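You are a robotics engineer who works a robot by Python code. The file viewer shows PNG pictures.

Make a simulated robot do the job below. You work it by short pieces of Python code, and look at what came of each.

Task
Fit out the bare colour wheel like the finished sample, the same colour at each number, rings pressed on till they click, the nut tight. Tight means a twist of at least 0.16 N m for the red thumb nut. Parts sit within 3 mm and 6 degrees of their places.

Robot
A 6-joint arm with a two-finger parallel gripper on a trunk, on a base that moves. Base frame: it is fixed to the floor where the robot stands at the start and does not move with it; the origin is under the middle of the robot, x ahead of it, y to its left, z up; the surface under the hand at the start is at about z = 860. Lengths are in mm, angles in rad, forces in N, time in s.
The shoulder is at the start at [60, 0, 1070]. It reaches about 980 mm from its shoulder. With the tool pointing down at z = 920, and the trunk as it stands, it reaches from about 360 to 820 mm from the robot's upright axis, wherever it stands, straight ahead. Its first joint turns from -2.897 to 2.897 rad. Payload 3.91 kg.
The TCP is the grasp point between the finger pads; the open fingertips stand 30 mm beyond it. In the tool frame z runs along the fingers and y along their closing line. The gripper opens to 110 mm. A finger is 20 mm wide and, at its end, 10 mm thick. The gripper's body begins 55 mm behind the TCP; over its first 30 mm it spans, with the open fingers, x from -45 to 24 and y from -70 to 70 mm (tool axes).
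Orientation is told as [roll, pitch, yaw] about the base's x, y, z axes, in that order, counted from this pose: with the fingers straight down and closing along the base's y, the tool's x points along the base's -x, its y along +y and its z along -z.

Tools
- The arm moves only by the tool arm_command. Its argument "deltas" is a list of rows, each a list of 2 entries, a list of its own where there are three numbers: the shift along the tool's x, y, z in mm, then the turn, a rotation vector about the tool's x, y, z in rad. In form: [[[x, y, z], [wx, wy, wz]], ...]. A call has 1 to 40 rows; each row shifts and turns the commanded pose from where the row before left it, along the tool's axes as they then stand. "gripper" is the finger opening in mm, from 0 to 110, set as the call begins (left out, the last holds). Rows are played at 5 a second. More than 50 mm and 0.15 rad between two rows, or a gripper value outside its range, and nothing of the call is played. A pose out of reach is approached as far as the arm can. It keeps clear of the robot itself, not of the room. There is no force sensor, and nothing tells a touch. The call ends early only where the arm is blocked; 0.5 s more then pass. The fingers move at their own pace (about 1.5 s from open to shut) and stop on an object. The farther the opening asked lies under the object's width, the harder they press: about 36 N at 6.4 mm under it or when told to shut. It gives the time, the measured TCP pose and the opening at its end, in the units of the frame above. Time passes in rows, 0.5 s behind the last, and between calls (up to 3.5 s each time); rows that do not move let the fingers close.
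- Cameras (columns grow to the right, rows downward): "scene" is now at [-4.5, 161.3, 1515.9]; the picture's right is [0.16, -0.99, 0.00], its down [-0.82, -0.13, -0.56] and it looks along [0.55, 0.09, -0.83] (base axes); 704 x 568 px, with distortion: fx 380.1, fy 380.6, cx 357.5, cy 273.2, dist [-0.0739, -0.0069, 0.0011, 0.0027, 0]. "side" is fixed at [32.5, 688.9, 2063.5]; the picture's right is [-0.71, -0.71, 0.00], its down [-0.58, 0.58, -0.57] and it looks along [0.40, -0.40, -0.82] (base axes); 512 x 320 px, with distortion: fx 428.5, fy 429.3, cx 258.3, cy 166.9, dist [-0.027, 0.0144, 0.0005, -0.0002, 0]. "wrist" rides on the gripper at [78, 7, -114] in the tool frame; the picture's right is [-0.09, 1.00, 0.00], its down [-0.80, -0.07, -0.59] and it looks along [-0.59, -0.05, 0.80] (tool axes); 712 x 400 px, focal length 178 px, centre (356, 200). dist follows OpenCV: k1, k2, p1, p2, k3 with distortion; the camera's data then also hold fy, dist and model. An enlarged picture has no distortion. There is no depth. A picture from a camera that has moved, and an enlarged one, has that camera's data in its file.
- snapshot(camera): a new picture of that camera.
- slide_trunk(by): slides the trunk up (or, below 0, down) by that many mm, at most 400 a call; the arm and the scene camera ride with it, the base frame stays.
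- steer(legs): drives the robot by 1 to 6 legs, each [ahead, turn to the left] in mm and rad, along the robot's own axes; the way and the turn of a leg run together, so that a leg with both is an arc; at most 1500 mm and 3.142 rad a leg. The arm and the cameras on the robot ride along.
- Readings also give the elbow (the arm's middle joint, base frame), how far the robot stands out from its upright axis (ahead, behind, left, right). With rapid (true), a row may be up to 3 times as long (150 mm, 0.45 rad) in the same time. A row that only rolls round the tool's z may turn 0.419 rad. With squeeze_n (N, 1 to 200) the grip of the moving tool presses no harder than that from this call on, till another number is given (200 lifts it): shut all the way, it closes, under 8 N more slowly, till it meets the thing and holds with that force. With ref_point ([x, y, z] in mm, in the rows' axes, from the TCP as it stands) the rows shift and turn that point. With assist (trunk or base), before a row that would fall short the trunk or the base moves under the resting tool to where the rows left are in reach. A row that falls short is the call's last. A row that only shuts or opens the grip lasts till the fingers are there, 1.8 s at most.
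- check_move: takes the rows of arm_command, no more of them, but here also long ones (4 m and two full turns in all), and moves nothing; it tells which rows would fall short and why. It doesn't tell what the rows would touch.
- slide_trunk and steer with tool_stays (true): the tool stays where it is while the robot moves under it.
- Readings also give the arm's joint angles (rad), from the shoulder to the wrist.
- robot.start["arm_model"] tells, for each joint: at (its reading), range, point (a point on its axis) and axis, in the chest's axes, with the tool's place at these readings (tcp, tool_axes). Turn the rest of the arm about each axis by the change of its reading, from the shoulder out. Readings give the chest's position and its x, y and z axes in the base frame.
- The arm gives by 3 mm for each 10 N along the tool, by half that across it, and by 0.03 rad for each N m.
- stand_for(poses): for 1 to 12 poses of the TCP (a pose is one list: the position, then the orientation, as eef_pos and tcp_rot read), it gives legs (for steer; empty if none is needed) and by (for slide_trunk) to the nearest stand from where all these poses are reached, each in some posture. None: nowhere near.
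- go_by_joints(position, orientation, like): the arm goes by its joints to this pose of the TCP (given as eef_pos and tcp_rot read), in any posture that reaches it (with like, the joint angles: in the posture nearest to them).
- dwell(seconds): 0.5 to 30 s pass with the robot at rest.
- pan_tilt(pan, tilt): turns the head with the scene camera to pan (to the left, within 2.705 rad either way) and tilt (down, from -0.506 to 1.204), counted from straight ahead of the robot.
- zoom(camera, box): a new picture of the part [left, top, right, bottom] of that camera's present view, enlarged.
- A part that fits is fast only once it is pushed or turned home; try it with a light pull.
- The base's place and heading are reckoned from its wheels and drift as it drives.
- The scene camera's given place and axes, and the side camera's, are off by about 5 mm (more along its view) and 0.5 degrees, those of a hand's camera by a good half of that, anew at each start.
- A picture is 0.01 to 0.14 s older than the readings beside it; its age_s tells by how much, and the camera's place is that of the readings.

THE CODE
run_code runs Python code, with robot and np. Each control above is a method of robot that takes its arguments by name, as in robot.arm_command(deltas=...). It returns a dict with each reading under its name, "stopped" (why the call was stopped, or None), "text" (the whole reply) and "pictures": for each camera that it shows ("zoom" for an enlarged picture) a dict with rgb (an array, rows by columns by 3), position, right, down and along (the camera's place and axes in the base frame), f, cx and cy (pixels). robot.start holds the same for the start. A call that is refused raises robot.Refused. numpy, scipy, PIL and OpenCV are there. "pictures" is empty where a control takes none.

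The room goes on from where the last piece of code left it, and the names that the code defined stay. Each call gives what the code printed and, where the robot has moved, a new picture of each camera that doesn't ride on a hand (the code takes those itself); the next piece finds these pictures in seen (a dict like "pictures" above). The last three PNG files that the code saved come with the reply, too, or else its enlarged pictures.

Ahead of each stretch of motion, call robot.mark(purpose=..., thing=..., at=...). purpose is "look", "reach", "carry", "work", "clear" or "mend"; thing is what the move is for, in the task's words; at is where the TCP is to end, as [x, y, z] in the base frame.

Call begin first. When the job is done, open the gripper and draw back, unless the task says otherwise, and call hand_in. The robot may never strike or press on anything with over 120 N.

Request:
begin()

```text
The code runs in /workdir/runs/start0.
time: 0.0
eef_pos: [440.3, -220.9, 1171.7]
tcp_rot: [0.0, 0.001, -0.001]
gripper_width: 110.1
joint angles: [0.525, 0.099, 0.0, 1.81, 0.0, 1.232, -0.525]
elbow: [127.8, -38.4, 1463.9]
trunk travel left (down, up): [-495.0, 115.0]
robot x, y, heading: [-2.5, 1.3, 0.0]
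stands out: [493.0, 260.0, 263.0, 290.0]
chest position: [-0.4, -0.8, 1070.7]
chest axes: [[1.0, 0.0, -0.0001], [0.0, 1.0, 0.0], [0.0001, 0.0, 1.0]]
head pan, tilt: [0.155, 0.981]
at 0 s; pictures: scene, side
```

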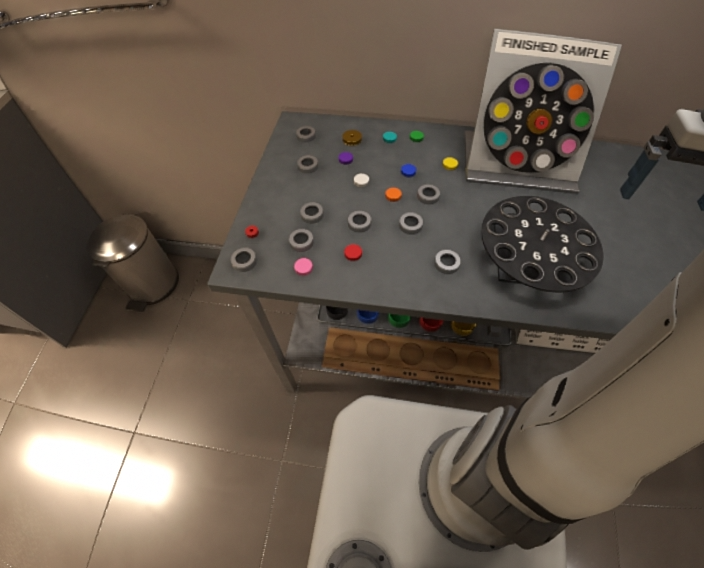

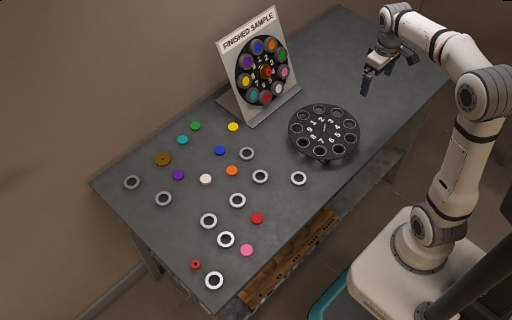

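```python
from PIL import Image
import cv2, json
print(robot.start.keys())
print(robot.start['arm_model'])
print(robot.start['text'])
def save(p,name):
    Image.fromarray(p['rgb']).save(name)
Z={}
for n,box in dict(sample=[470,20,630,190],wheel=[470,180,620,310],parts=[220,110,480,290]).items():
    r=robot.zoom(camera='scene',box=box)
    p=r['pictures']['zoom'];Z[n]=p
    print(n,{k:v for k,v in p.items() if k!='rgb'},p['rgb'].shape)
    save(p,n+'.png')
```

```text
dict_keys(['stopped', 'text', 'time', 'eef_pos', 'tcp_rot', 'gripper_width', 'joint angles', 'elbow', 'trunk travel left (down, up)', 'robot x, y, heading', 'stands out', 'chest position', 'chest axes', 'head pan, tilt', 'pictures', 'arm_model'])
{'at': [0.52482, 0.10001, 0.0, 1.80938, -0.00017, 1.23238, -0.52465], 'range': [[-2.86234, 2.86234], [-1.46608, 2.05949], [0.0, 0.0], [0.03491, 2.56563], [-2.86234, 2.86234], [-2.00713, 2.00713], [-3.00197, 3.00197]], 'point': [[59.9, 0.0, -159.8], [59.9, 0.0, 0.2], [70.3, -6.0, 119.6], [127.0, -38.9, 394.4], [234.5, -101.1, 390.7], [439.9, -220.0, 307.2], [439.9, -220.0, 237.2]], 'axis': [[0.0001, 0.0, -1.0], [0.5011, 0.8654, 0.0], [0.0, 0.0, 0.0], [0.5011, 0.8654, 0.0], [0.8163, -0.4726, -0.3321], [0.501, 0.8654, -0.0001], [-0.0001, 0.0, -1.0]], 'slides': [False, False, False, False, False, False, False], 'tcp': [439.9, -220.0, 102.2], 'tool_axes': [[-1.0, 0.0001, 0.0001], [0.0001, 1.0, 0.0], [-0.0001, 0.0, -1.0]]}
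time: 0.0
eef_pos: [440.3, -220.9, 1171.7]
tcp_rot: [0.0, 0.001, -0.001]
gripper_width: 110.1
joint angles: [0.525, 0.099, 0.0, 1.81, 0.0, 1.232, -0.525]
elbow: [127.8, -38.4, 1463.9]
trunk travel left (down, up): [-495.0, 115.0]
robot x, y, heading: [-2.5, 1.3, 0.0]
stands out: [493.0, 260.0, 263.0, 290.0]
chest position: [-0.4, -0.8, 1070.7]
chest axes: [[1.0, 0.0, -0.0001], [0.0, 1.0, 0.0], [0.0001, 0.0, 1.0]]
head pan, tilt: [0.155, 0.981]
sample {'position': array([  -4.5,  161.3, 1515.9]), 'right': array([ 0.1554, -0.9878,  0.    ]), 'down': array([-0.8211, -0.1292, -0.556 ]), 'along': array([ 0.5492,  0.0864, -0.8312]), 'f': 1109.8, 'cx': -249.9, 'cy': 814.7, 'age_s': 0.042} (570, 704, 3)
wheel {'position': array([  -4.5,  161.3, 1515.9]), 'right': array([ 0.1554, -0.9878,  0.    ]), 'down': array([-0.8211, -0.1292, -0.556 ]), 'along': array([ 0.5492,  0.0864, -0.8312]), 'f': 1599.8, 'cx': -461.4, 'cy': 410.0, 'age_s': 0.042} (570, 704, 3)
parts {'position': array([  -4.5,  161.3, 1515.9]), 'right': array([ 0.1554, -0.9878,  0.    ]), 'down': array([-0.8211, -0.1292, -0.556 ]), 'along': array([ 0.5492,  0.0864, -0.8312]), 'f': 1003.0, 'cx': 374.3, 'cy': 483.9, 'age_s': 0.042} (570, 704, 3)
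at 0 s; pictures: sample.png, wheel.png, parts.png
```

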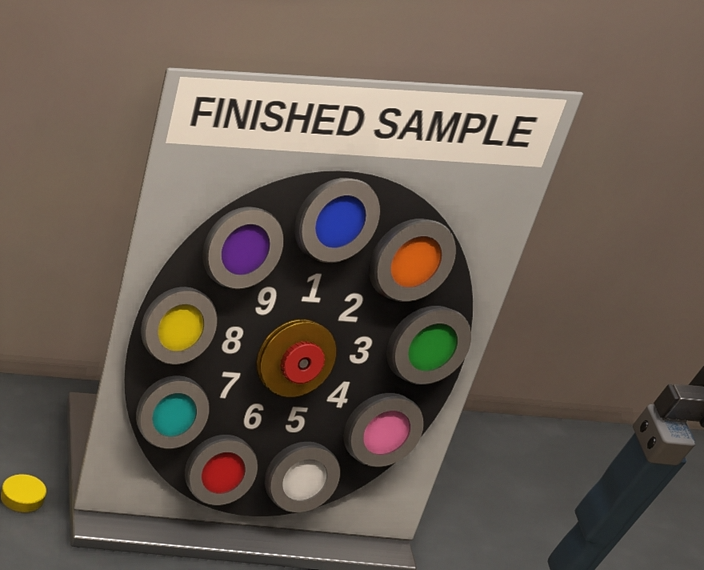

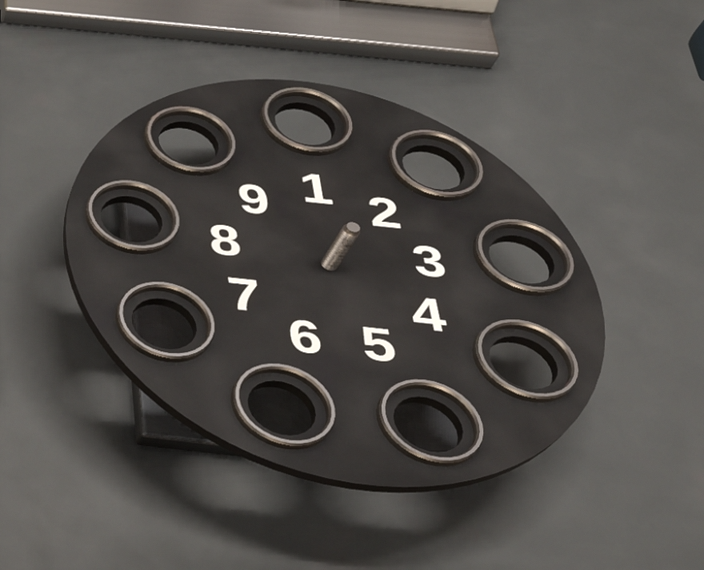

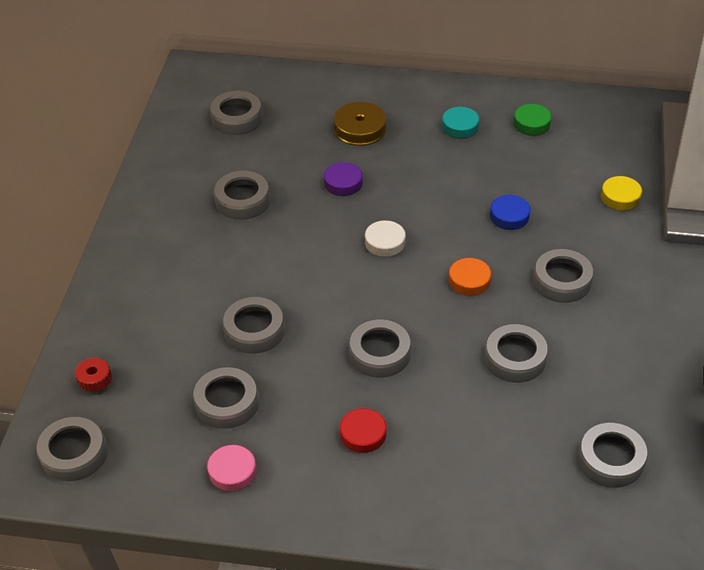

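```python
def zm(cam,box,name):
    r=robot.zoom(camera=cam,box=box)
    p=r['pictures']['zoom'];Z[name]=p
    save(p,name+'.png'); return p
zm('scene',[500,85,600,165],'s2')
zm('side',[225,25,305,115],'s3')
zm('side',[280,95,370,170],'w3')
for k in ['s2','s3','w3']: print({a:b for a,b in Z[k].items() if a!='rgb'},Z[k]['rgb'].shape)
```

```text
{'position': array([  -4.5,  161.3, 1515.9]), 'right': array([ 0.1554, -0.9878,  0.    ]), 'down': array([-0.8211, -0.1292, -0.556 ]), 'along': array([ 0.5492,  0.0864, -0.8312]), 'f': 2405.7, 'cx': -915.1, 'cy': 1262.9, 'age_s': 0.042} (570, 704, 3)
{'position': array([  32.5,  688.9, 2063.5]), 'right': array([-0.7078, -0.7064,  0.    ]), 'down': array([-0.5822,  0.5833, -0.5663]), 'along': array([ 0.4001, -0.4008, -0.8242]), 'f': 1517.4, 'cx': 232.1, 'cy': 503.3, 'age_s': 0.029} (320, 512, 3)
{'position': array([  32.5,  688.9, 2063.5]), 'right': array([-0.7078, -0.7064,  0.    ]), 'down': array([-0.5822,  0.5833, -0.5663]), 'along': array([ 0.4001, -0.4008, -0.8242]), 'f': 1825.3, 'cx': -29.0, 'cy': 306.6, 'age_s': 0.029} (320, 512, 3)
at 0 s; pictures: s2.png, s3.png, w3.png
```

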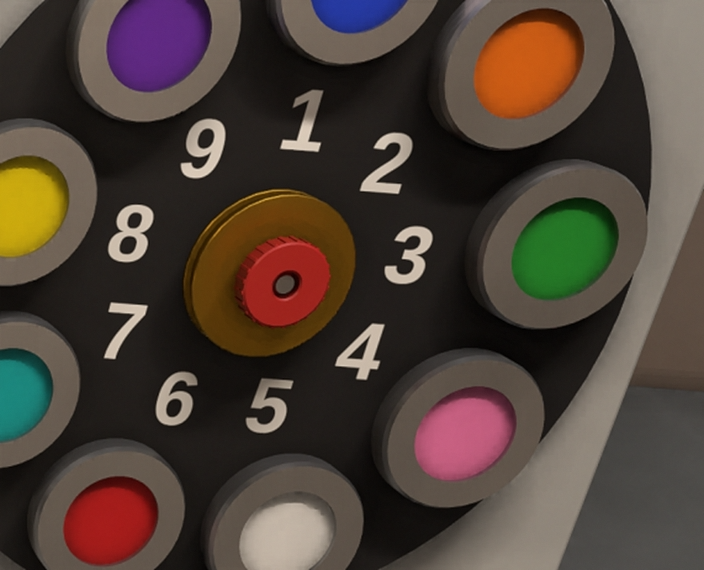

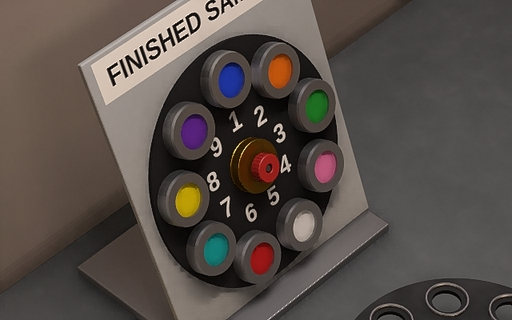

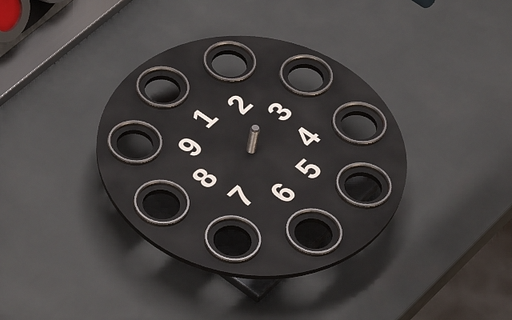

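```python
zm('scene',[225,200,340,290],'p1')
zm('scene',[290,115,405,205],'p2')
r=robot.snapshot(camera='wrist');p=r['pictures']['wrist'];Z['wr0']=p;save(p,'wr0.png')
print({a:b for a,b in p.items() if a!='rgb'})
print({a:b for a,b in robot.start['pictures']['scene'].items() if a!='rgb'})
```

```text
{'position': array([ 361.7, -211.7, 1283.8]), 'right': array([ 0.0877,  0.9961, -0.0014]), 'down': array([ 0.801 , -0.0696,  0.5945]), 'along': array([ 0.5922, -0.0533, -0.804 ]), 'f': 178.2, 'cx': 356.0, 'cy': 200.0, 'age_s': 0.039}
{'position': array([  -4.5,  161.3, 1515.9]), 'right': array([ 0.1554, -0.9878,  0.    ]), 'down': array([-0.8211, -0.1292, -0.556 ]), 'along': array([ 0.5492,  0.0864, -0.8312]), 'f': 380.1, 'cx': 357.5, 'cy': 273.2, 'fy': 380.6, 'dist': array([-0.0739, -0.0069,  0.0011,  0.0027,  0.    ]), 'model': 'radial', 'age_s': 0.042}
at 0 s; pictures: p1.png, p2.png, wr0.png
```

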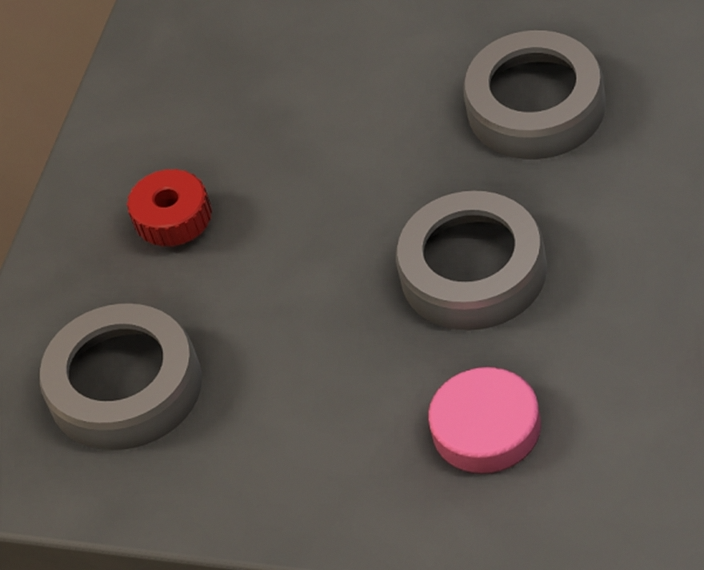

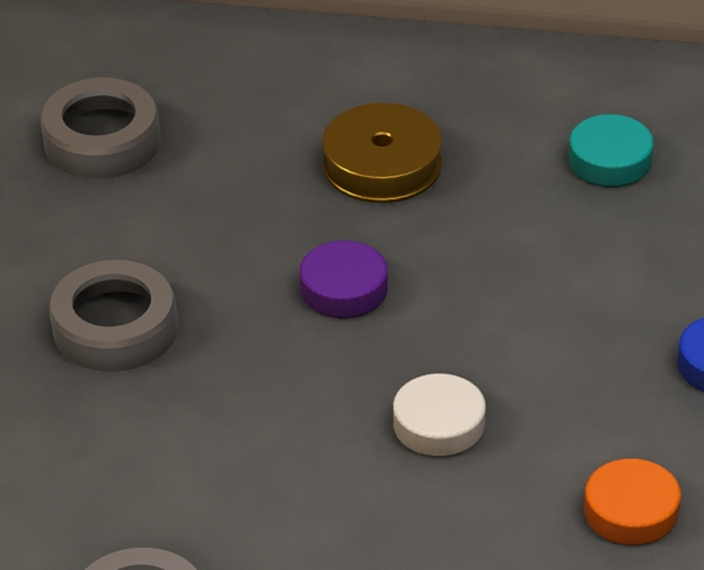

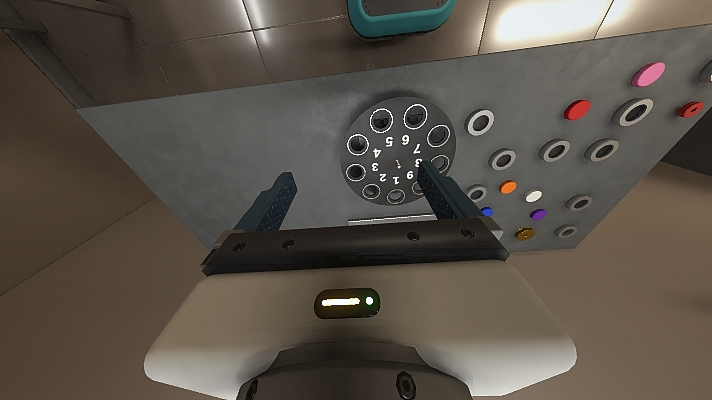

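```python
zm('wrist',[320,85,480,215],'wr_w')
zm('wrist',[455,90,655,250],'wr_p')
zm('scene',[478,190,608,300],'w2')
for k in ['wr_w','wr_p','w2']: print({a:b for a,b in Z[k].items() if a!='rgb'},Z[k]['rgb'].shape)
```

```text
{'position': array([ 361.7, -211.7, 1283.8]), 'right': array([ 0.0877,  0.9961, -0.0014]), 'down': array([ 0.801 , -0.0696,  0.5945]), 'along': array([ 0.5922, -0.0533, -0.804 ]), 'f': 548.3, 'cx': 220.6, 'cy': 353.8, 'age_s': 0.039} (400, 712, 3)
{'position': array([ 361.7, -211.7, 1283.8]), 'right': array([ 0.0877,  0.9961, -0.0014]), 'down': array([ 0.801 , -0.0696,  0.5945]), 'along': array([ 0.5922, -0.0533, -0.804 ]), 'f': 445.5, 'cx': -141.5, 'cy': 275.0, 'age_s': 0.039} (400, 712, 3)
{'position': array([  -4.5,  161.3, 1515.9]), 'right': array([ 0.1554, -0.9878,  0.    ]), 'down': array([-0.8211, -0.1292, -0.556 ]), 'along': array([ 0.5492,  0.0864, -0.8312]), 'f': 1898.5, 'cx': -598.9, 'cy': 432.2, 'age_s': 0.042} (570, 704, 3)
at 0 s; pictures: wr_w.png, wr_p.png, w2.png
```

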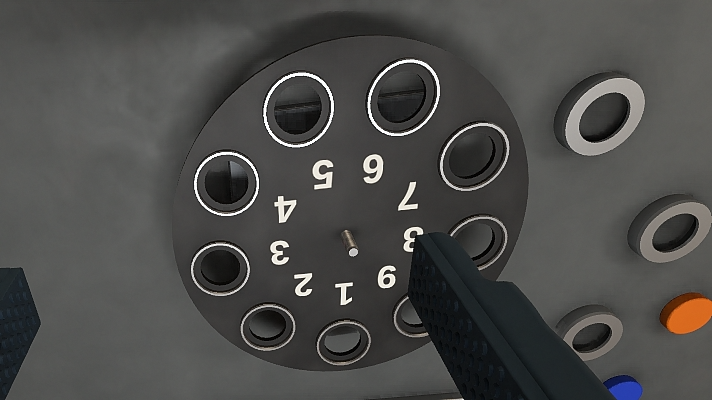

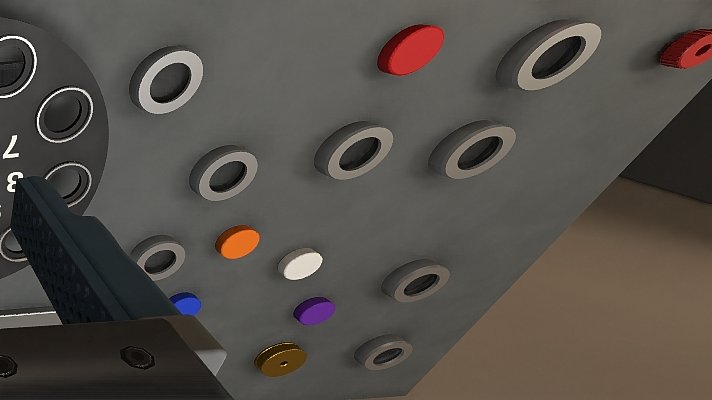

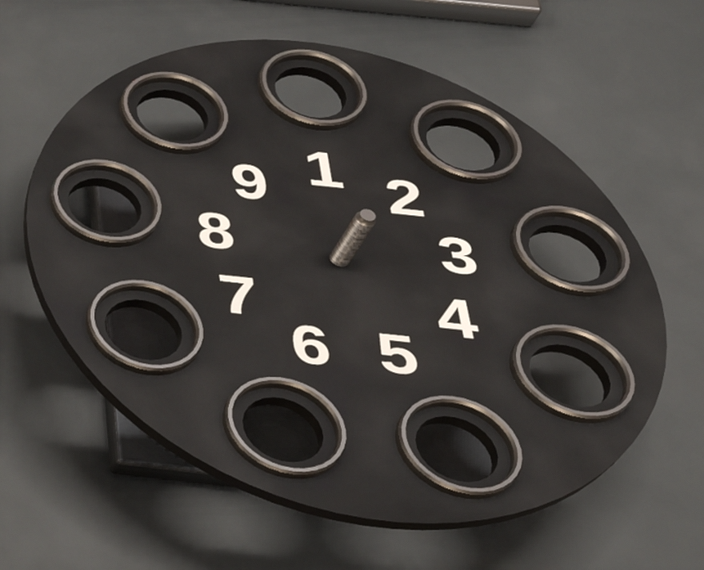

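```python
from scipy.spatial.transform import Rotation as Rot
from scipy.optimize import least_squares
from scipy import ndimage as ndi
np.set_printoptions(precision=2,suppress=True,linewidth=160)
def ray(p,u,v):
    d=p['right']*(u-p['cx'])/p['f']+p['down']*(v-p['cy'])/p['f']+p['along']
    return p['position'],d/np.linalg.norm(d)
def proj(p,X):
    X=np.asarray(X,float)-p['position']
    z=X@p['along']
    return np.stack([p['cx']+p['f']*(X@p['right'])/z,p['cy']+p['f']*(X@p['down'])/z],-1)
def onz(p,u,v,z):
    o,d=ray(p,u,v);return o+d*(z-o[2])/d[2]
def tri(obs):
    A=np.zeros((3,3));b=np.zeros(3)
    for p,u,v in obs:
        o,d=ray(p,u,v);M=np.eye(3)-np.outer(d,d);A+=M;b+=M@o
    X=np.linalg.solve(A,b)
    return X,[np.linalg.norm(np.cross(X-ray(p,u,v)[0],ray(p,u,v)[1])) for p,u,v in obs]
sc={1:(313,88),2:(466,140),3:(571,249),4:(573,372),5:(460,444),6:(286,425),7:(145,325),8:(106,201),9:(174,110),'tip':(365,215),'base':(339,261)}
sd={1:(163,87),2:(229,61),3:(305,74),4:(359,123),5:(365,185),6:(313,232),7:(232,238),8:(161,202),9:(135,142),'tip':(255,128),'base':(251,151)}
wr={1:(343,342),2:(268,326),3:(220,268),4:(226,183),5:(298,109),6:(403,97),7:(474,156),'tip':(353,252),'base':(346,235)}
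for k in sc:
    o=[(Z['w2'],*sc[k]),(Z['w3'],*sd[k])]
    if k in wr:o.append((Z['wr_w'],*wr[k]))
    X,e=tri(o);print(k,X,np.array(e))
for n,a,b in [('red',(363,427),(413,51)),('white',(385,235),(303,265)),('orange',(470,273),(240,243)),('purple',(343,175),(316,312)),('pulley',(360,118),(283,363)),('ring',(614,449),(169,82))]:
    X,e=tri([(Z['parts'],*a),(Z['wr_p'],*b)]);print(n,X,np.array(e))
```

```text
1 [ 629.26 -136.3   918.22] [1.48 2.33 1.64]
2 [ 608.87 -196.96  917.89] [1.7  2.82 2.02]
3 [ 554.3  -230.51  917.73] [1.5  3.18 2.14]
4 [ 490.07 -220.27  918.09] [1.14 2.37 1.38]
5 [ 446.78 -171.43  919.87] [0.7  1.66 1.03]
6 [ 446.3  -107.14  918.79] [1.   2.34 1.59]
7 [486.69 -57.22 919.01] [1.17 2.83 1.89]
8 [555.1  -48.58 912.3 ] [0.76 0.76]
9 [610.88 -79.48 913.29] [0.52 0.52]
tip [ 535.92 -137.6   942.98] [1.13 2.08 1.13]
base [ 535.32 -137.72  915.49] [1.68 1.77 0.97]
red [473.92 245.6  870.84] [0.66 0.66]
white [694.12 261.16 873.37] [0.56 0.56]
orange [657.68 178.55 873.11] [0.54 0.54]
purple [770.72 313.97 872.55] [1.25 1.25]
pulley [856.56 311.46 876.2 ] [0.44 0.44]
ring [479.9   46.59 875.52] [0.56 0.56]
at 0 s; pictures: none, as the robot has not moved
```

```python
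def projd(p,X):
    X=np.asarray(X,float)-p['position']; z=X@p['along']; x=X@p['right']/z;y=X@p['down']/z
    if 'dist' in p:
        k1,k2,p1,p2,k3=p['dist'];r2=x*x+y*y;k=1+k1*r2+k2*r2*r2+k3*r2**3
        x,y=x*k+2*p1*x*y+p2*(r2+2*x*x),y*k+p1*(r2+2*y*y)+2*p2*x*y
    return np.array([p['cx']+p['f']*x,p['cy']+p.get('fy',p['f'])*y])
SZ={'scene':(704,568),'side':(512,320),'wrist':(712,400)}
def snap(cam):
    r=robot.snapshot(camera=cam);p=r['pictures'][cam];p['cam']=cam;p['eef']=r.get('eef_pos');p['rot']=r.get('tcp_rot');return p
def zat(cam,X,mag=6,full=None):
    if full is None: full=snap(cam)
    u,v=projd(full,X);W,H=SZ[cam];w,h=W/mag/2,H/mag/2
    u=np.clip(u,w,W-w);v=np.clip(v,h,H-h)
    r=robot.zoom(camera=cam,box=[int(round(u-w)),int(round(v-h)),int(round(u+w)),int(round(v+h))])
    p=r['pictures']['zoom'];p['cam']=cam;p['eef']=r.get('eef_pos');p['rot']=r.get('tcp_rot');return p
pp=Z['parts']
px=dict(teal=(461,119),green=(533,116),yellow=(622,190),blue=(510,209),purple=(343,175),white=(385,235),orange=(470,273),red=(363,427),pink=(232,464))
OBJ={}
for k,v in px.items(): OBJ[k]=onz(pp,*v,871)
for i,v in enumerate([(614,449),(517,347),(564,269),(380,342),(254,319),(226,391),(71,442),(242,188),(236,106)]): OBJ['r%d'%i]=onz(pp,*v,876)
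OBJ['pulley']=onz(pp,360,118,875);OBJ['nut']=onz(pp,92,371,878)
for k,v in OBJ.items():print(k,v)
F={c:snap(c) for c in SZ}
print(F['wrist']['eef'],F['wrist']['rot'])
V0={}
for k,X in OBJ.items():
    for c in SZ:
        V0[k,c]=zat(c,X,6,F[c])
def crop(p,X,h=100):
    u,v=proj(p,X);return cv2.getRectSubPix(p['rgb'],(2*h,2*h),(float(u),float(v)))
im=np.vstack([np.hstack([cv2.resize(crop(V0[k,c],OBJ[k]-[0,0,5]),(360,360),interpolation=cv2.INTER_CUBIC) for k in ['red','r0','pulley','nut']]) for c in SZ])
Image.fromarray(im).save('m.png')
```

```text
teal [878.74 210.54 871.  ]
green [895.07 138.16 871.  ]
yellow [794.7  45.8 871. ]
blue [751.04 150.06 871.  ]
purple [774.53 314.73 871.  ]
white [697.51 261.7  871.  ]
orange [660.61 178.74 871.  ]
red [474.57 245.86 871.  ]
pink [422.81 341.45 871.  ]
r0 [480.17  46.88 876.  ]
r1 [574.46 130.37 876.  ]
r2 [673.54  95.93 876.  ]
r3 [562.03 245.54 876.  ]
r4 [571.19 356.89 876.  ]
r5 [489.79 361.89 876.  ]
r6 [420.41 470.57 876.  ]
r7 [734.93 405.7  876.  ]
r8 [857.12 440.52 876.  ]
pulley [858.91 311.86 875.  ]
nut [491.71 475.82 878.  ]
None None
at 0 s; pictures: m.png
```

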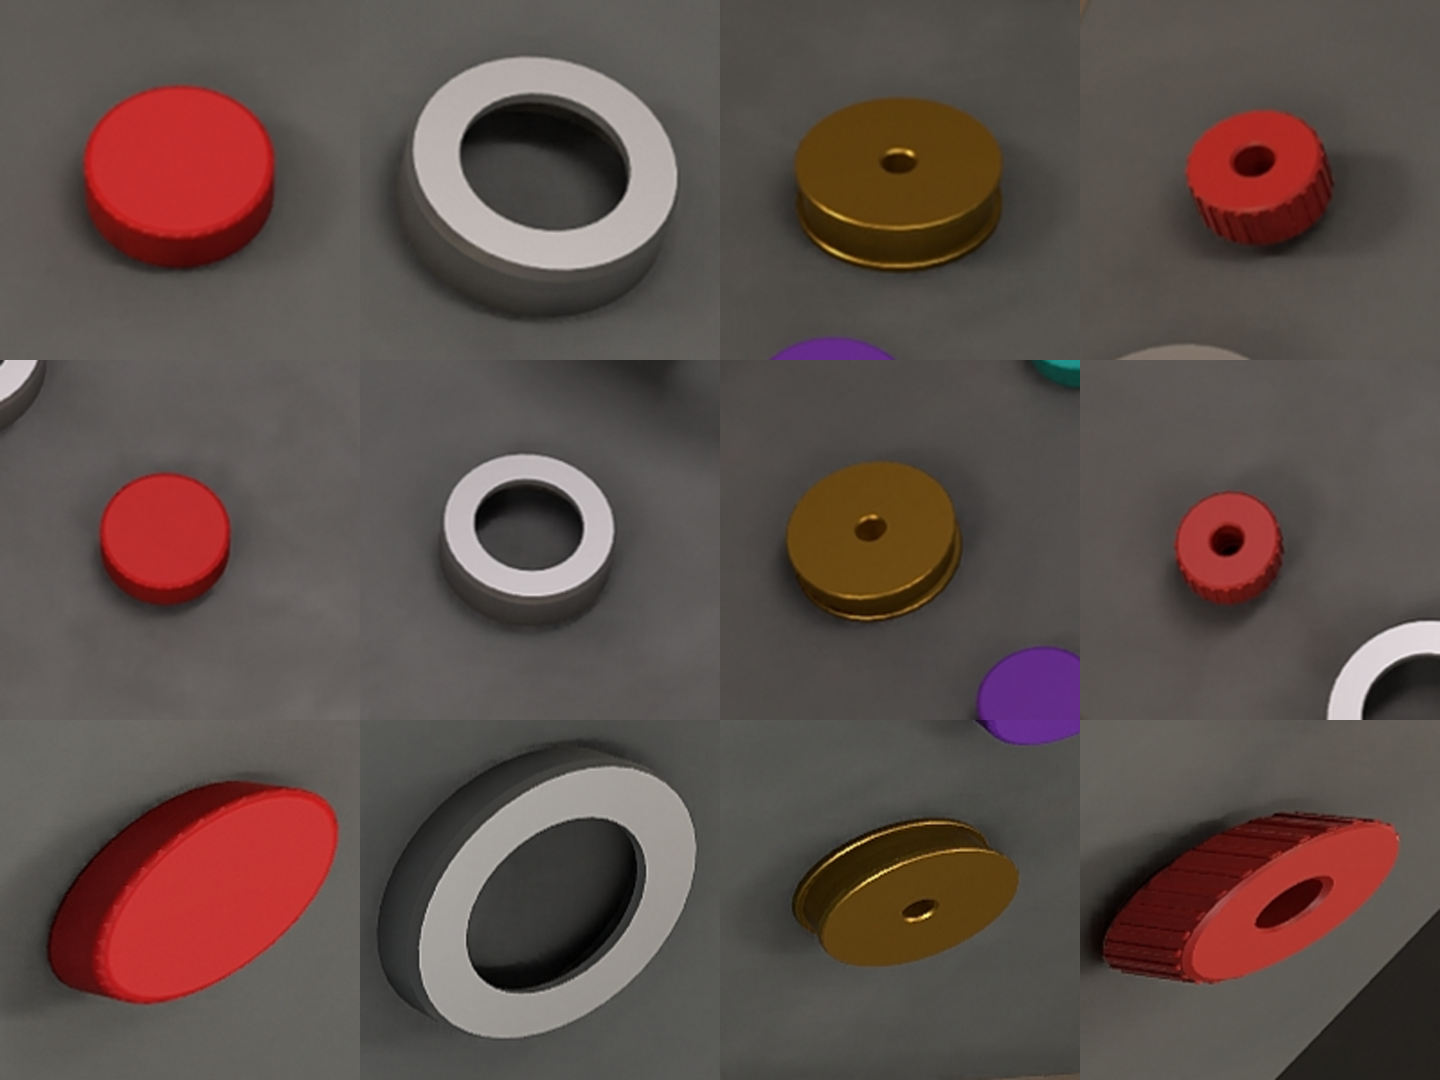

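```python
CAL={c:np.zeros(6) for c in SZ}   # dx,dy,dz (mm, cam axes), rot (mrad, cam axes)
def cor(p,cal=None):
    c=(CAL if cal is None else cal)[p['cam']]
    M=np.stack([p['right'],p['down'],p['along']],1)
    U,_,Vt=np.linalg.svd(M);M=U@Vt
    M2=M@Rot.from_rotvec(c[3:]*1e-3).as_matrix()
    q=dict(p);q['position']=p['position']+M@c[:3];q['right'],q['down'],q['along']=M2.T
    return q
def circ(C,R,a): return np.asarray(C,float)+R*np.stack([np.cos(a),np.sin(a),0*a],-1)
def arcs(q,C,kind,n=48):
    a0=np.arctan2(*(q['position']-C)[[1,0]])
    if kind=='all': return a0+np.linspace(0,2*np.pi,n,endpoint=False)
    if kind=='near': return a0+np.linspace(-1.25,1.25,n//2)
    if kind=='far': return a0+np.pi+np.linspace(-1.35,1.35,n//2)
def edges(q,C,R,a,S=6,mode='rgb',thr=2.0):
    uv=proj(q,circ(C,R,a));t=proj(q,circ(C,R,a+1e-3))-uv;t/=np.linalg.norm(t,axis=1)[:,None]
    n=np.stack([t[:,1],-t[:,0]],1);n*=np.sign(((proj(q,circ(C,R+.1,a))-uv)*n).sum(1))[:,None]
    s=np.arange(-S-2,S+2.01,.25)
    img=q['rgb'].astype(np.float32)
    prof=0
    for dt in(-1,0,1):
        P=uv[:,None]+n[:,None]*s[None,:,None]+t[:,None]*dt
        prof=prof+cv2.remap(img,P[...,0].astype(np.float32),P[...,1].astype(np.float32),cv2.INTER_LINEAR,borderMode=cv2.BORDER_REPLICATE)/3
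    if mode=='chroma':
        prof=prof/(prof.sum(-1,keepdims=True)+20)*300
    g=ndi.gaussian_filter1d(prof,3,axis=1,order=1)*4
    if mode in('rgb','chroma'): m=np.linalg.norm(g,axis=-1)
    elif mode=='up': m=g.sum(-1)/1.7
    elif mode=='down': m=-g.sum(-1)/1.7
    elif mode=='ridge': m=ndi.gaussian_filter1d(prof.sum(-1),4,axis=1)/3
    m[:,:8]=0;m[:,-8:]=0
    i=m.argmax(1);pk=m[np.arange(len(a)),i]
    H,W=img.shape[:2]
    ok=(pk>thr)&(i>8)&(i<len(s)-9)&(uv[:,0]>S+3)&(uv[:,0]<W-S-3)&(uv[:,1]>S+3)&(uv[:,1]<H-S-3)
    return a[ok],(uv+n*s[i][:,None])[ok],n[ok]
def eres(q,C,R,E):
    a,pt,n=E;return ((proj(q,circ(C,R,a))-pt)*n).sum(1)
def draw(q,cs,X,h=100,sz=360):
    u,v=proj(q,X);k=sz/(2*h)
    M=np.array([[k,0,sz/2-k*u],[0,k,sz/2-k*v]])
    im=cv2.warpAffine(q['rgb'],M,(sz,sz),flags=cv2.INTER_CUBIC)
    for C,R in cs:
        for w in proj(q,circ(C,R,np.linspace(0,2*np.pi,60))):
            w=M@[*w,1];cv2.circle(im,(int(round(w[0])),int(round(w[1]))),1,(0,255,0),-1)
    return im
# per-view first fit
def fit1(q,X,feats,S=(14,8,4)):
    X=X.copy()
    for s in S:
        Es=[(dz,R,edges(q,X+[0,0,dz],R,arcs(q,X,kd),s,md)) for dz,R,kd,md in feats]
        f=lambda x:np.concatenate([eres(q,np.r_[x,X[2]+dz],R,E) for dz,R,E in Es])
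        r=least_squares(f,X[:2],loss='soft_l1');X[:2]=r.x
    return X,np.median(abs(r.fun)),len(r.fun)
DISCS=list(px);RINGS=['r%d'%i for i in range(9)]
def feats(k):
    if k in DISCS: return [(0,15.7,'far','rgb'),(-10,15.7,'near','chroma' if k!='white' else 'down')]
    if k in RINGS: return [(0,14.3,'all','up'),(0,23.3,'all','down')]
    if k=='pulley': return [(0,22.5,'far','chroma'),(0,4,'all','rgb'),(-13,22.5,'near','chroma')]
    if k=='nut': return [(0,12,'far','chroma'),(0,4,'all','up')]
P1={}
for k in OBJ:
    for c in SZ:
        try:
            P1[k,c]=fit1(cor(V0[k,c]),OBJ[k],feats(k))
            print(k,c,P1[k,c])
        except Exception as e: print(k,c,'fail')
im=np.vstack([np.hstack([draw(cor(V0[k,c]),[(P1[k,c][0]+[0,0,dz],R) for dz,R,_,_ in feats(k)],OBJ[k]-[0,0,5]) for k in ['red','r0','pulley','nut']]) for c in SZ])
Image.fromarray(im).save('m.png')
```

```text
teal scene (array([876.15, 210.83, 871.  ]), np.float64(0.480208505010517), 21)
teal side (array([882.17, 212.8 , 871.  ]), np.float64(1.0583897112739291), 27)
teal wrist (array([885.85, 221.17, 871.  ]), np.float64(1.1378369685708625), 23)
green scene (array([892.72, 138.17, 871.  ]), np.float64(0.5830750927504764), 22)
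green side (array([898.39, 139.77, 871.  ]), np.float64(1.1336412087768455), 27)
green wrist (array([909.34, 141.24, 871.  ]), np.float64(0.9560620187041237), 19)
yellow scene (array([792.19,  46.48, 871.  ]), np.float64(0.8556576096257258), 24)
yellow side (array([797.7 ,  45.91, 871.  ]), np.float64(1.202081331665779), 26)
yellow wrist (array([788.53,  43.19, 871.  ]), np.float64(1.3637797735760153), 13)
blue scene (array([749.03, 149.87, 871.  ]), np.float64(0.7937133458235301), 24)
blue side (array([754.19, 151.08, 871.  ]), np.float64(1.2529910918768), 29)
blue wrist (array([747.99, 153.83, 871.  ]), np.float64(1.7356648567438173), 33)
purple scene (array([771.16, 314.48, 871.  ]), np.float64(0.5851832174724908), 23)
purple side (array([776.87, 316.75, 871.  ]), np.float64(1.0263518461734147), 28)
purple wrist (array([770.4 , 315.18, 871.  ]), np.float64(0.33699896865345924), 18)
white scene (array([704.11, 262.64, 871.  ]), np.float64(2.393029817347771), 48)
white side (array([705.3 , 263.36, 871.  ]), np.float64(0.8532407709270905), 46)
white wrist (array([700.15, 262.24, 871.  ]), np.float64(1.1864153985594603), 31)
orange scene (array([657.87, 178.65, 871.  ]), np.float64(0.7085190251678842), 23)
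orange side (array([662.55, 179.26, 871.  ]), np.float64(1.2126079004483117), 28)
orange wrist (array([656.91, 182.04, 871.  ]), np.float64(1.0854181437446244), 22)
red scene (array([472.05, 245.64, 871.  ]), np.float64(0.8204329151212468), 22)
red side (array([474.63, 249.87, 871.  ]), np.float64(0.583533981974542), 22)
red wrist (array([475.8 , 244.43, 871.  ]), np.float64(0.89985120377148), 22)
pink scene (array([419.46, 340.9 , 871.  ]), np.float64(1.0557967362091794), 22)
pink side (array([422.65, 342.83, 871.  ]), np.float64(1.0983017143371585), 26)
pink wrist (array([422.25, 339.49, 871.  ]), np.float64(0.8017008991487456), 17)
r0 scene (array([479.15,  45.24, 876.  ]), np.float64(0.8719416089504842), 48)
r0 side (array([482.42,  49.98, 876.  ]), np.float64(0.4970405894418838), 32)
r0 wrist (array([478.21,  48.46, 876.  ]), np.float64(0.9490368267944133), 47)
r1 scene (array([573.35, 129.7 , 876.  ]), np.float64(1.8659438101753594), 47)
r1 side (array([577.2 , 134.76, 876.  ]), np.float64(0.5289557948432777), 34)
r1 wrist (array([572.25, 132.46, 876.  ]), np.float64(1.0216448961316562), 55)
r2 scene (array([671.65,  95.92, 876.  ]), np.float64(1.7514097770235029), 55)
r2 side (array([676.49, 100.2 , 876.  ]), np.float64(0.7086832159854679), 40)
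r2 wrist (array([671.22,  98.59, 876.  ]), np.float64(0.9608544633627499), 66)
r3 scene (array([560.42, 245.24, 876.  ]), np.float64(1.7064508121820703), 48)
r3 side (array([564.27, 246.88, 876.  ]), np.float64(0.8245939746038283), 49)
r3 wrist (array([558.83, 246.78, 876.  ]), np.float64(1.0053157403151247), 54)
r4 scene (array([570.04, 358.31, 876.  ]), np.float64(1.6174992581347845), 49)
r4 side (array([574.32, 360.18, 876.  ]), np.float64(0.8705659977161024), 50)
r4 wrist (array([570.95, 356.25, 876.  ]), np.float64(0.7930300129877121), 58)
r5 scene (array([487.53, 363.39, 876.  ]), np.float64(1.7178207760179334), 45)
r5 side (array([491.35, 364.76, 876.  ]), np.float64(0.9200510128289374), 46)
r5 wrist (array([490.08, 361.6 , 876.  ]), np.float64(1.3369406408569553), 56)
r6 scene (array([417.8 , 472.92, 876.  ]), np.float64(0.9657176374288803), 52)
r6 side (array([421.5 , 474.42, 876.  ]), np.float64(0.9111726835180199), 45)
r6 wrist (array([419.56, 469.86, 876.  ]), np.float64(1.6658058266116882e-10), 2)
r7 scene (array([732.48, 405.76, 876.  ]), np.float64(1.447448177437628), 60)
r7 side (array([738.39, 409.49, 876.  ]), np.float64(1.0221415250468429), 54)
r7 wrist (array([732.05, 405.29, 876.  ]), np.float64(0.6548865666338624), 64)
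r8 scene (array([855.03, 440.75, 876.  ]), np.float64(0.873879808816353), 59)
r8 side (array([861.94, 445.11, 876.  ]), np.float64(1.4456698612145598), 58)
r8 wrist (array([853.05, 440.81, 876.  ]), np.float64(0.8606007148973106), 60)
pulley scene (array([858.4 , 312.16, 875.  ]), np.float64(0.7609788110224968), 69)
pulley side (array([864.64, 317.38, 875.  ]), np.float64(1.173441225001234), 67)
pulley wrist (array([857.59, 313.41, 875.  ]), np.float64(0.4634691863718868), 77)
nut scene (array([492.86, 476.32, 878.  ]), np.float64(1.3386024282670077), 66)
nut side (array([490.25, 473.75, 878.  ]), np.float64(1.2232073109462127), 18)
nut wrist (array([490.69, 475.07, 878.  ]), np.float64(1.3699178878056781), 63)
at 0 s; pictures: m.png
```

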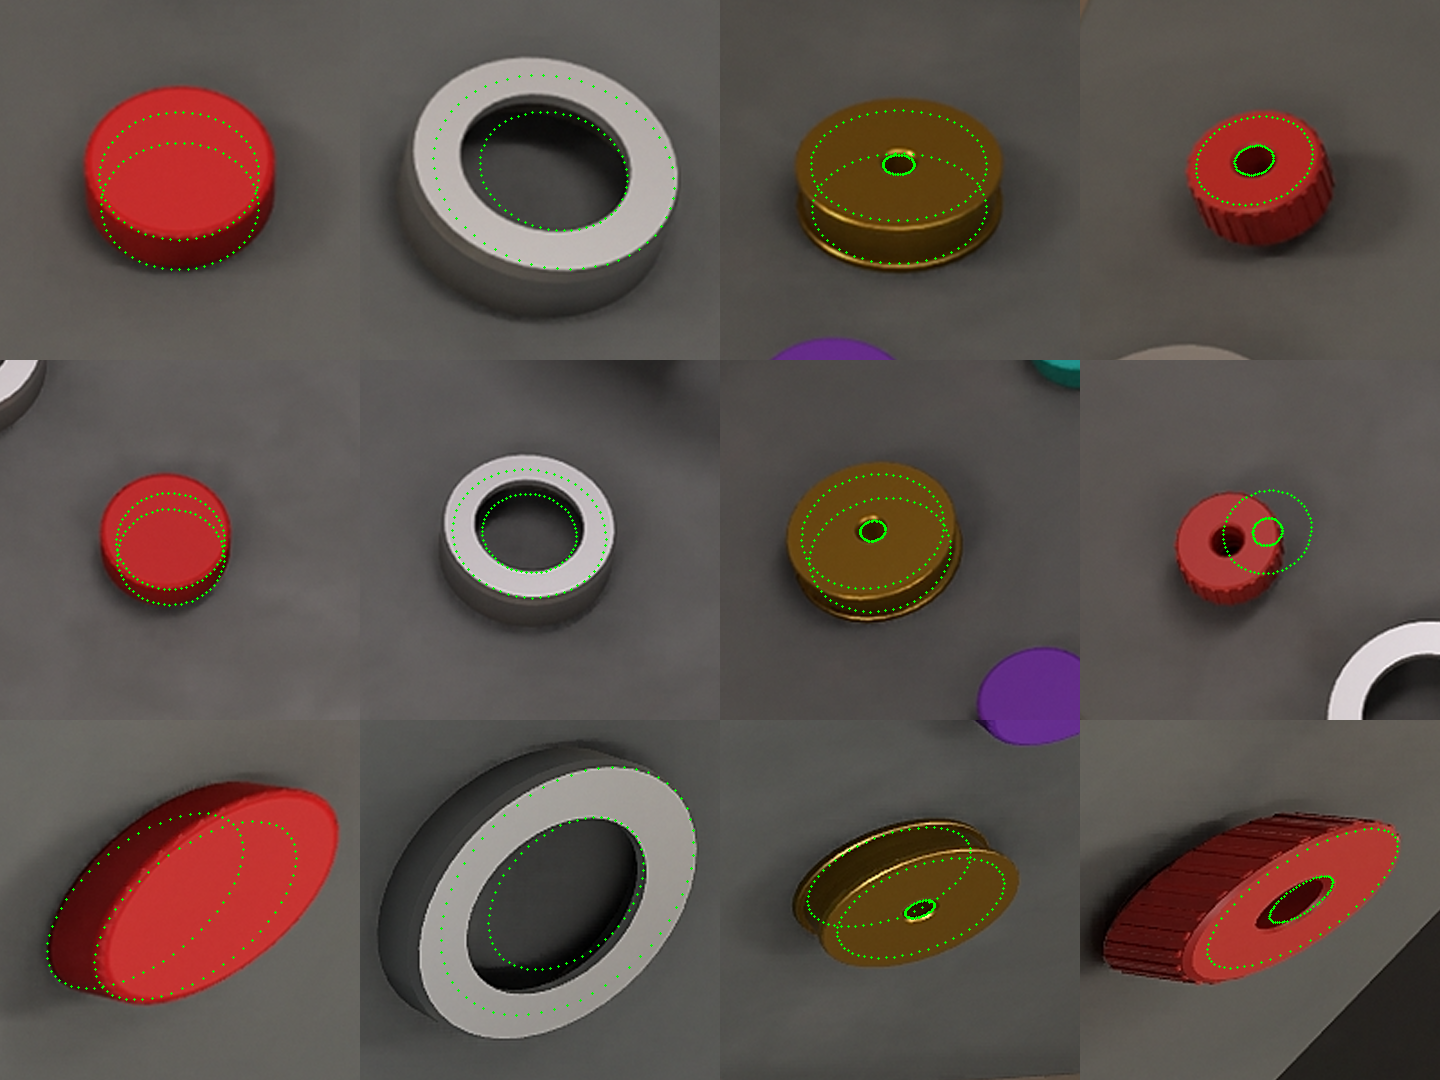

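```python
G=dict(dR=18.6,dH=10.,riR=16.4,roR=25.6,rbR=27.,rH=16.,pR=26.,phR=4.3,pH=14.,nR=13.5,nhR=4.4,nH=14.)
def feats(k,G=None):
    G=G or globals()['G']
    if k in DISCS: return [(0,G['dR'],'far','rgb'),(-G['dH'],G['dR'],'near','chroma' if k!='white' else 'down')]
    if k in RINGS: return [(0,G['riR'],'near','up'),(0,G['roR'],'all','down')]
    if k=='pulley': return [(0,G['pR'],'far','chroma'),(-G['pH'],G['pR'],'near','chroma')]
    if k=='nut': return [(0,G['nR'],'far','chroma'),(0,G['nhR'],'near','up')]
for k in OBJ:
    for c in SZ:
        try:
            X0=OBJ[k]+([3.5,3,0] if c=='side' else [-1,0,0])
            P1[k,c]=fit1(cor(V0[k,c]),X0,feats(k),S=(12,8,5))
        except Exception as e: print(k,c,'fail')
    print(k,*[ (P1[k,c][0]-OBJ[k])[:2].round(1).tolist()+[round(float(P1[k,c][1]),2),P1[k,c][2]] for c in SZ])
im=np.vstack([np.hstack([draw(cor(V0[k,c]),[(P1[k,c][0]+[0,0,dz],R) for dz,R,_,_ in feats(k)],OBJ[k]-[0,0,5]) for k in ['red','r0','pulley','nut']]) for c in SZ])
Image.fromarray(im).save('m.png')
SK={1:[629,-136],2:[609,-197],3:[554,-230.5],4:[490,-220],5:[447,-171],6:[446,-107],7:[487,-57],8:[551,-46],9:[607,-77]}
SK={k:np.array(v+[918.]) for k,v in SK.items()}
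AX=np.array([535.8,-137.6,943.])
for k,X in list(SK.items())+[('ax',AX-[0,0,14])]:
    for c in SZ: V0[k,c]=zat(c,X,6,F[c])
im=np.vstack([np.hstack([draw(cor(V0[k,c]),[],X) for k,X in [(1,SK[1]),(4,SK[4]),(6,SK[6]),('ax',AX-[0,0,14])]]) for c in SZ])
Image.fromarray(im).save('m2.png')
```

```text
teal [1.2, 0.7, 0.5, 48] [6.5, 4.2, 0.46, 48] [4.3, 5.8, 1.81, 22]
green [1.5, 0.3, 0.38, 48] [6.3, 3.6, 0.23, 48] [12.3, 7.0, 1.67, 18]
yellow [1.5, 0.1, 0.75, 48] [6.4, 2.1, 0.51, 48] [-3.4, -0.9, 1.4, 13]
blue [1.8, -0.3, 0.49, 48] [6.4, 2.7, 0.48, 48] [0.5, 2.3, 0.38, 31]
purple [0.3, 0.3, 0.27, 48] [4.7, 4.5, 0.24, 48] [-1.2, 2.6, 0.49, 48]
white [1.4, 0.3, 0.23, 48] [10.2, 0.6, 0.48, 36] [-0.1, 2.6, 0.13, 48]
orange [0.9, 0.2, 0.5, 48] [4.9, 2.7, 0.5, 48] [-0.2, 1.9, 0.49, 48]
red [0.9, 0.3, 0.27, 48] [3.4, 2.8, 0.53, 48] [-0.8, 1.2, 0.5, 48]
pink [-0.0, 0.7, 0.51, 48] [2.1, 4.5, 0.76, 48] [-1.9, 1.3, 0.75, 48]
r0 [0.8, 0.1, 0.24, 72] [4.1, 1.2, 0.27, 72] [0.3, 0.3, 0.26, 72]
r1 [0.8, 0.3, 0.24, 72] [4.6, 2.5, 0.26, 72] [0.1, 1.0, 0.25, 72]
r2 [0.3, 0.1, 0.24, 72] [5.0, 2.3, 0.24, 72] [-0.1, 1.3, 0.21, 62]
r3 [0.4, 0.2, 0.25, 72] [4.2, 3.4, 0.26, 72] [-0.6, 0.9, 0.25, 72]
r4 [1.0, 1.4, 0.25, 72] [4.5, 5.8, 0.28, 72] [-0.7, 1.8, 0.25, 72]
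r5 [-0.1, 0.9, 0.22, 72] [2.8, 5.5, 0.28, 72] [-1.7, 1.1, 0.24, 72]
numpy/_core/fromnumeric.py:3860: RuntimeWarning: Mean of empty slice.
  return _methods._mean(a, axis=axis, dtype=dtype,
numpy/_core/_methods.py:144: RuntimeWarning: invalid value encountered in scalar divide
  ret = ret.dtype.type(ret / rcount)
r6 [-0.4, 1.3, 0.25, 72] [1.8, 6.7, 0.49, 72] [-1.9, 1.6, nan, 0]
r7 [-0.3, 0.9, 0.2, 72] [4.5, 6.4, 0.25, 72] [-2.0, 2.1, 0.18, 66]
r8 [0.2, 0.9, 0.19, 65] [5.9, 7.1, 0.26, 72] [-1.9, 2.4, 0.14, 65]
pulley [0.8, 0.5, 0.24, 48] [6.8, 5.5, 1.0, 48] [-0.5, 2.1, 0.24, 48]
nut [1.1, 0.4, 0.27, 48] [4.6, 7.3, 0.76, 48] [-0.2, -1.7, 0.23, 48]
at 0 s; pictures: m.png, m2.png
```

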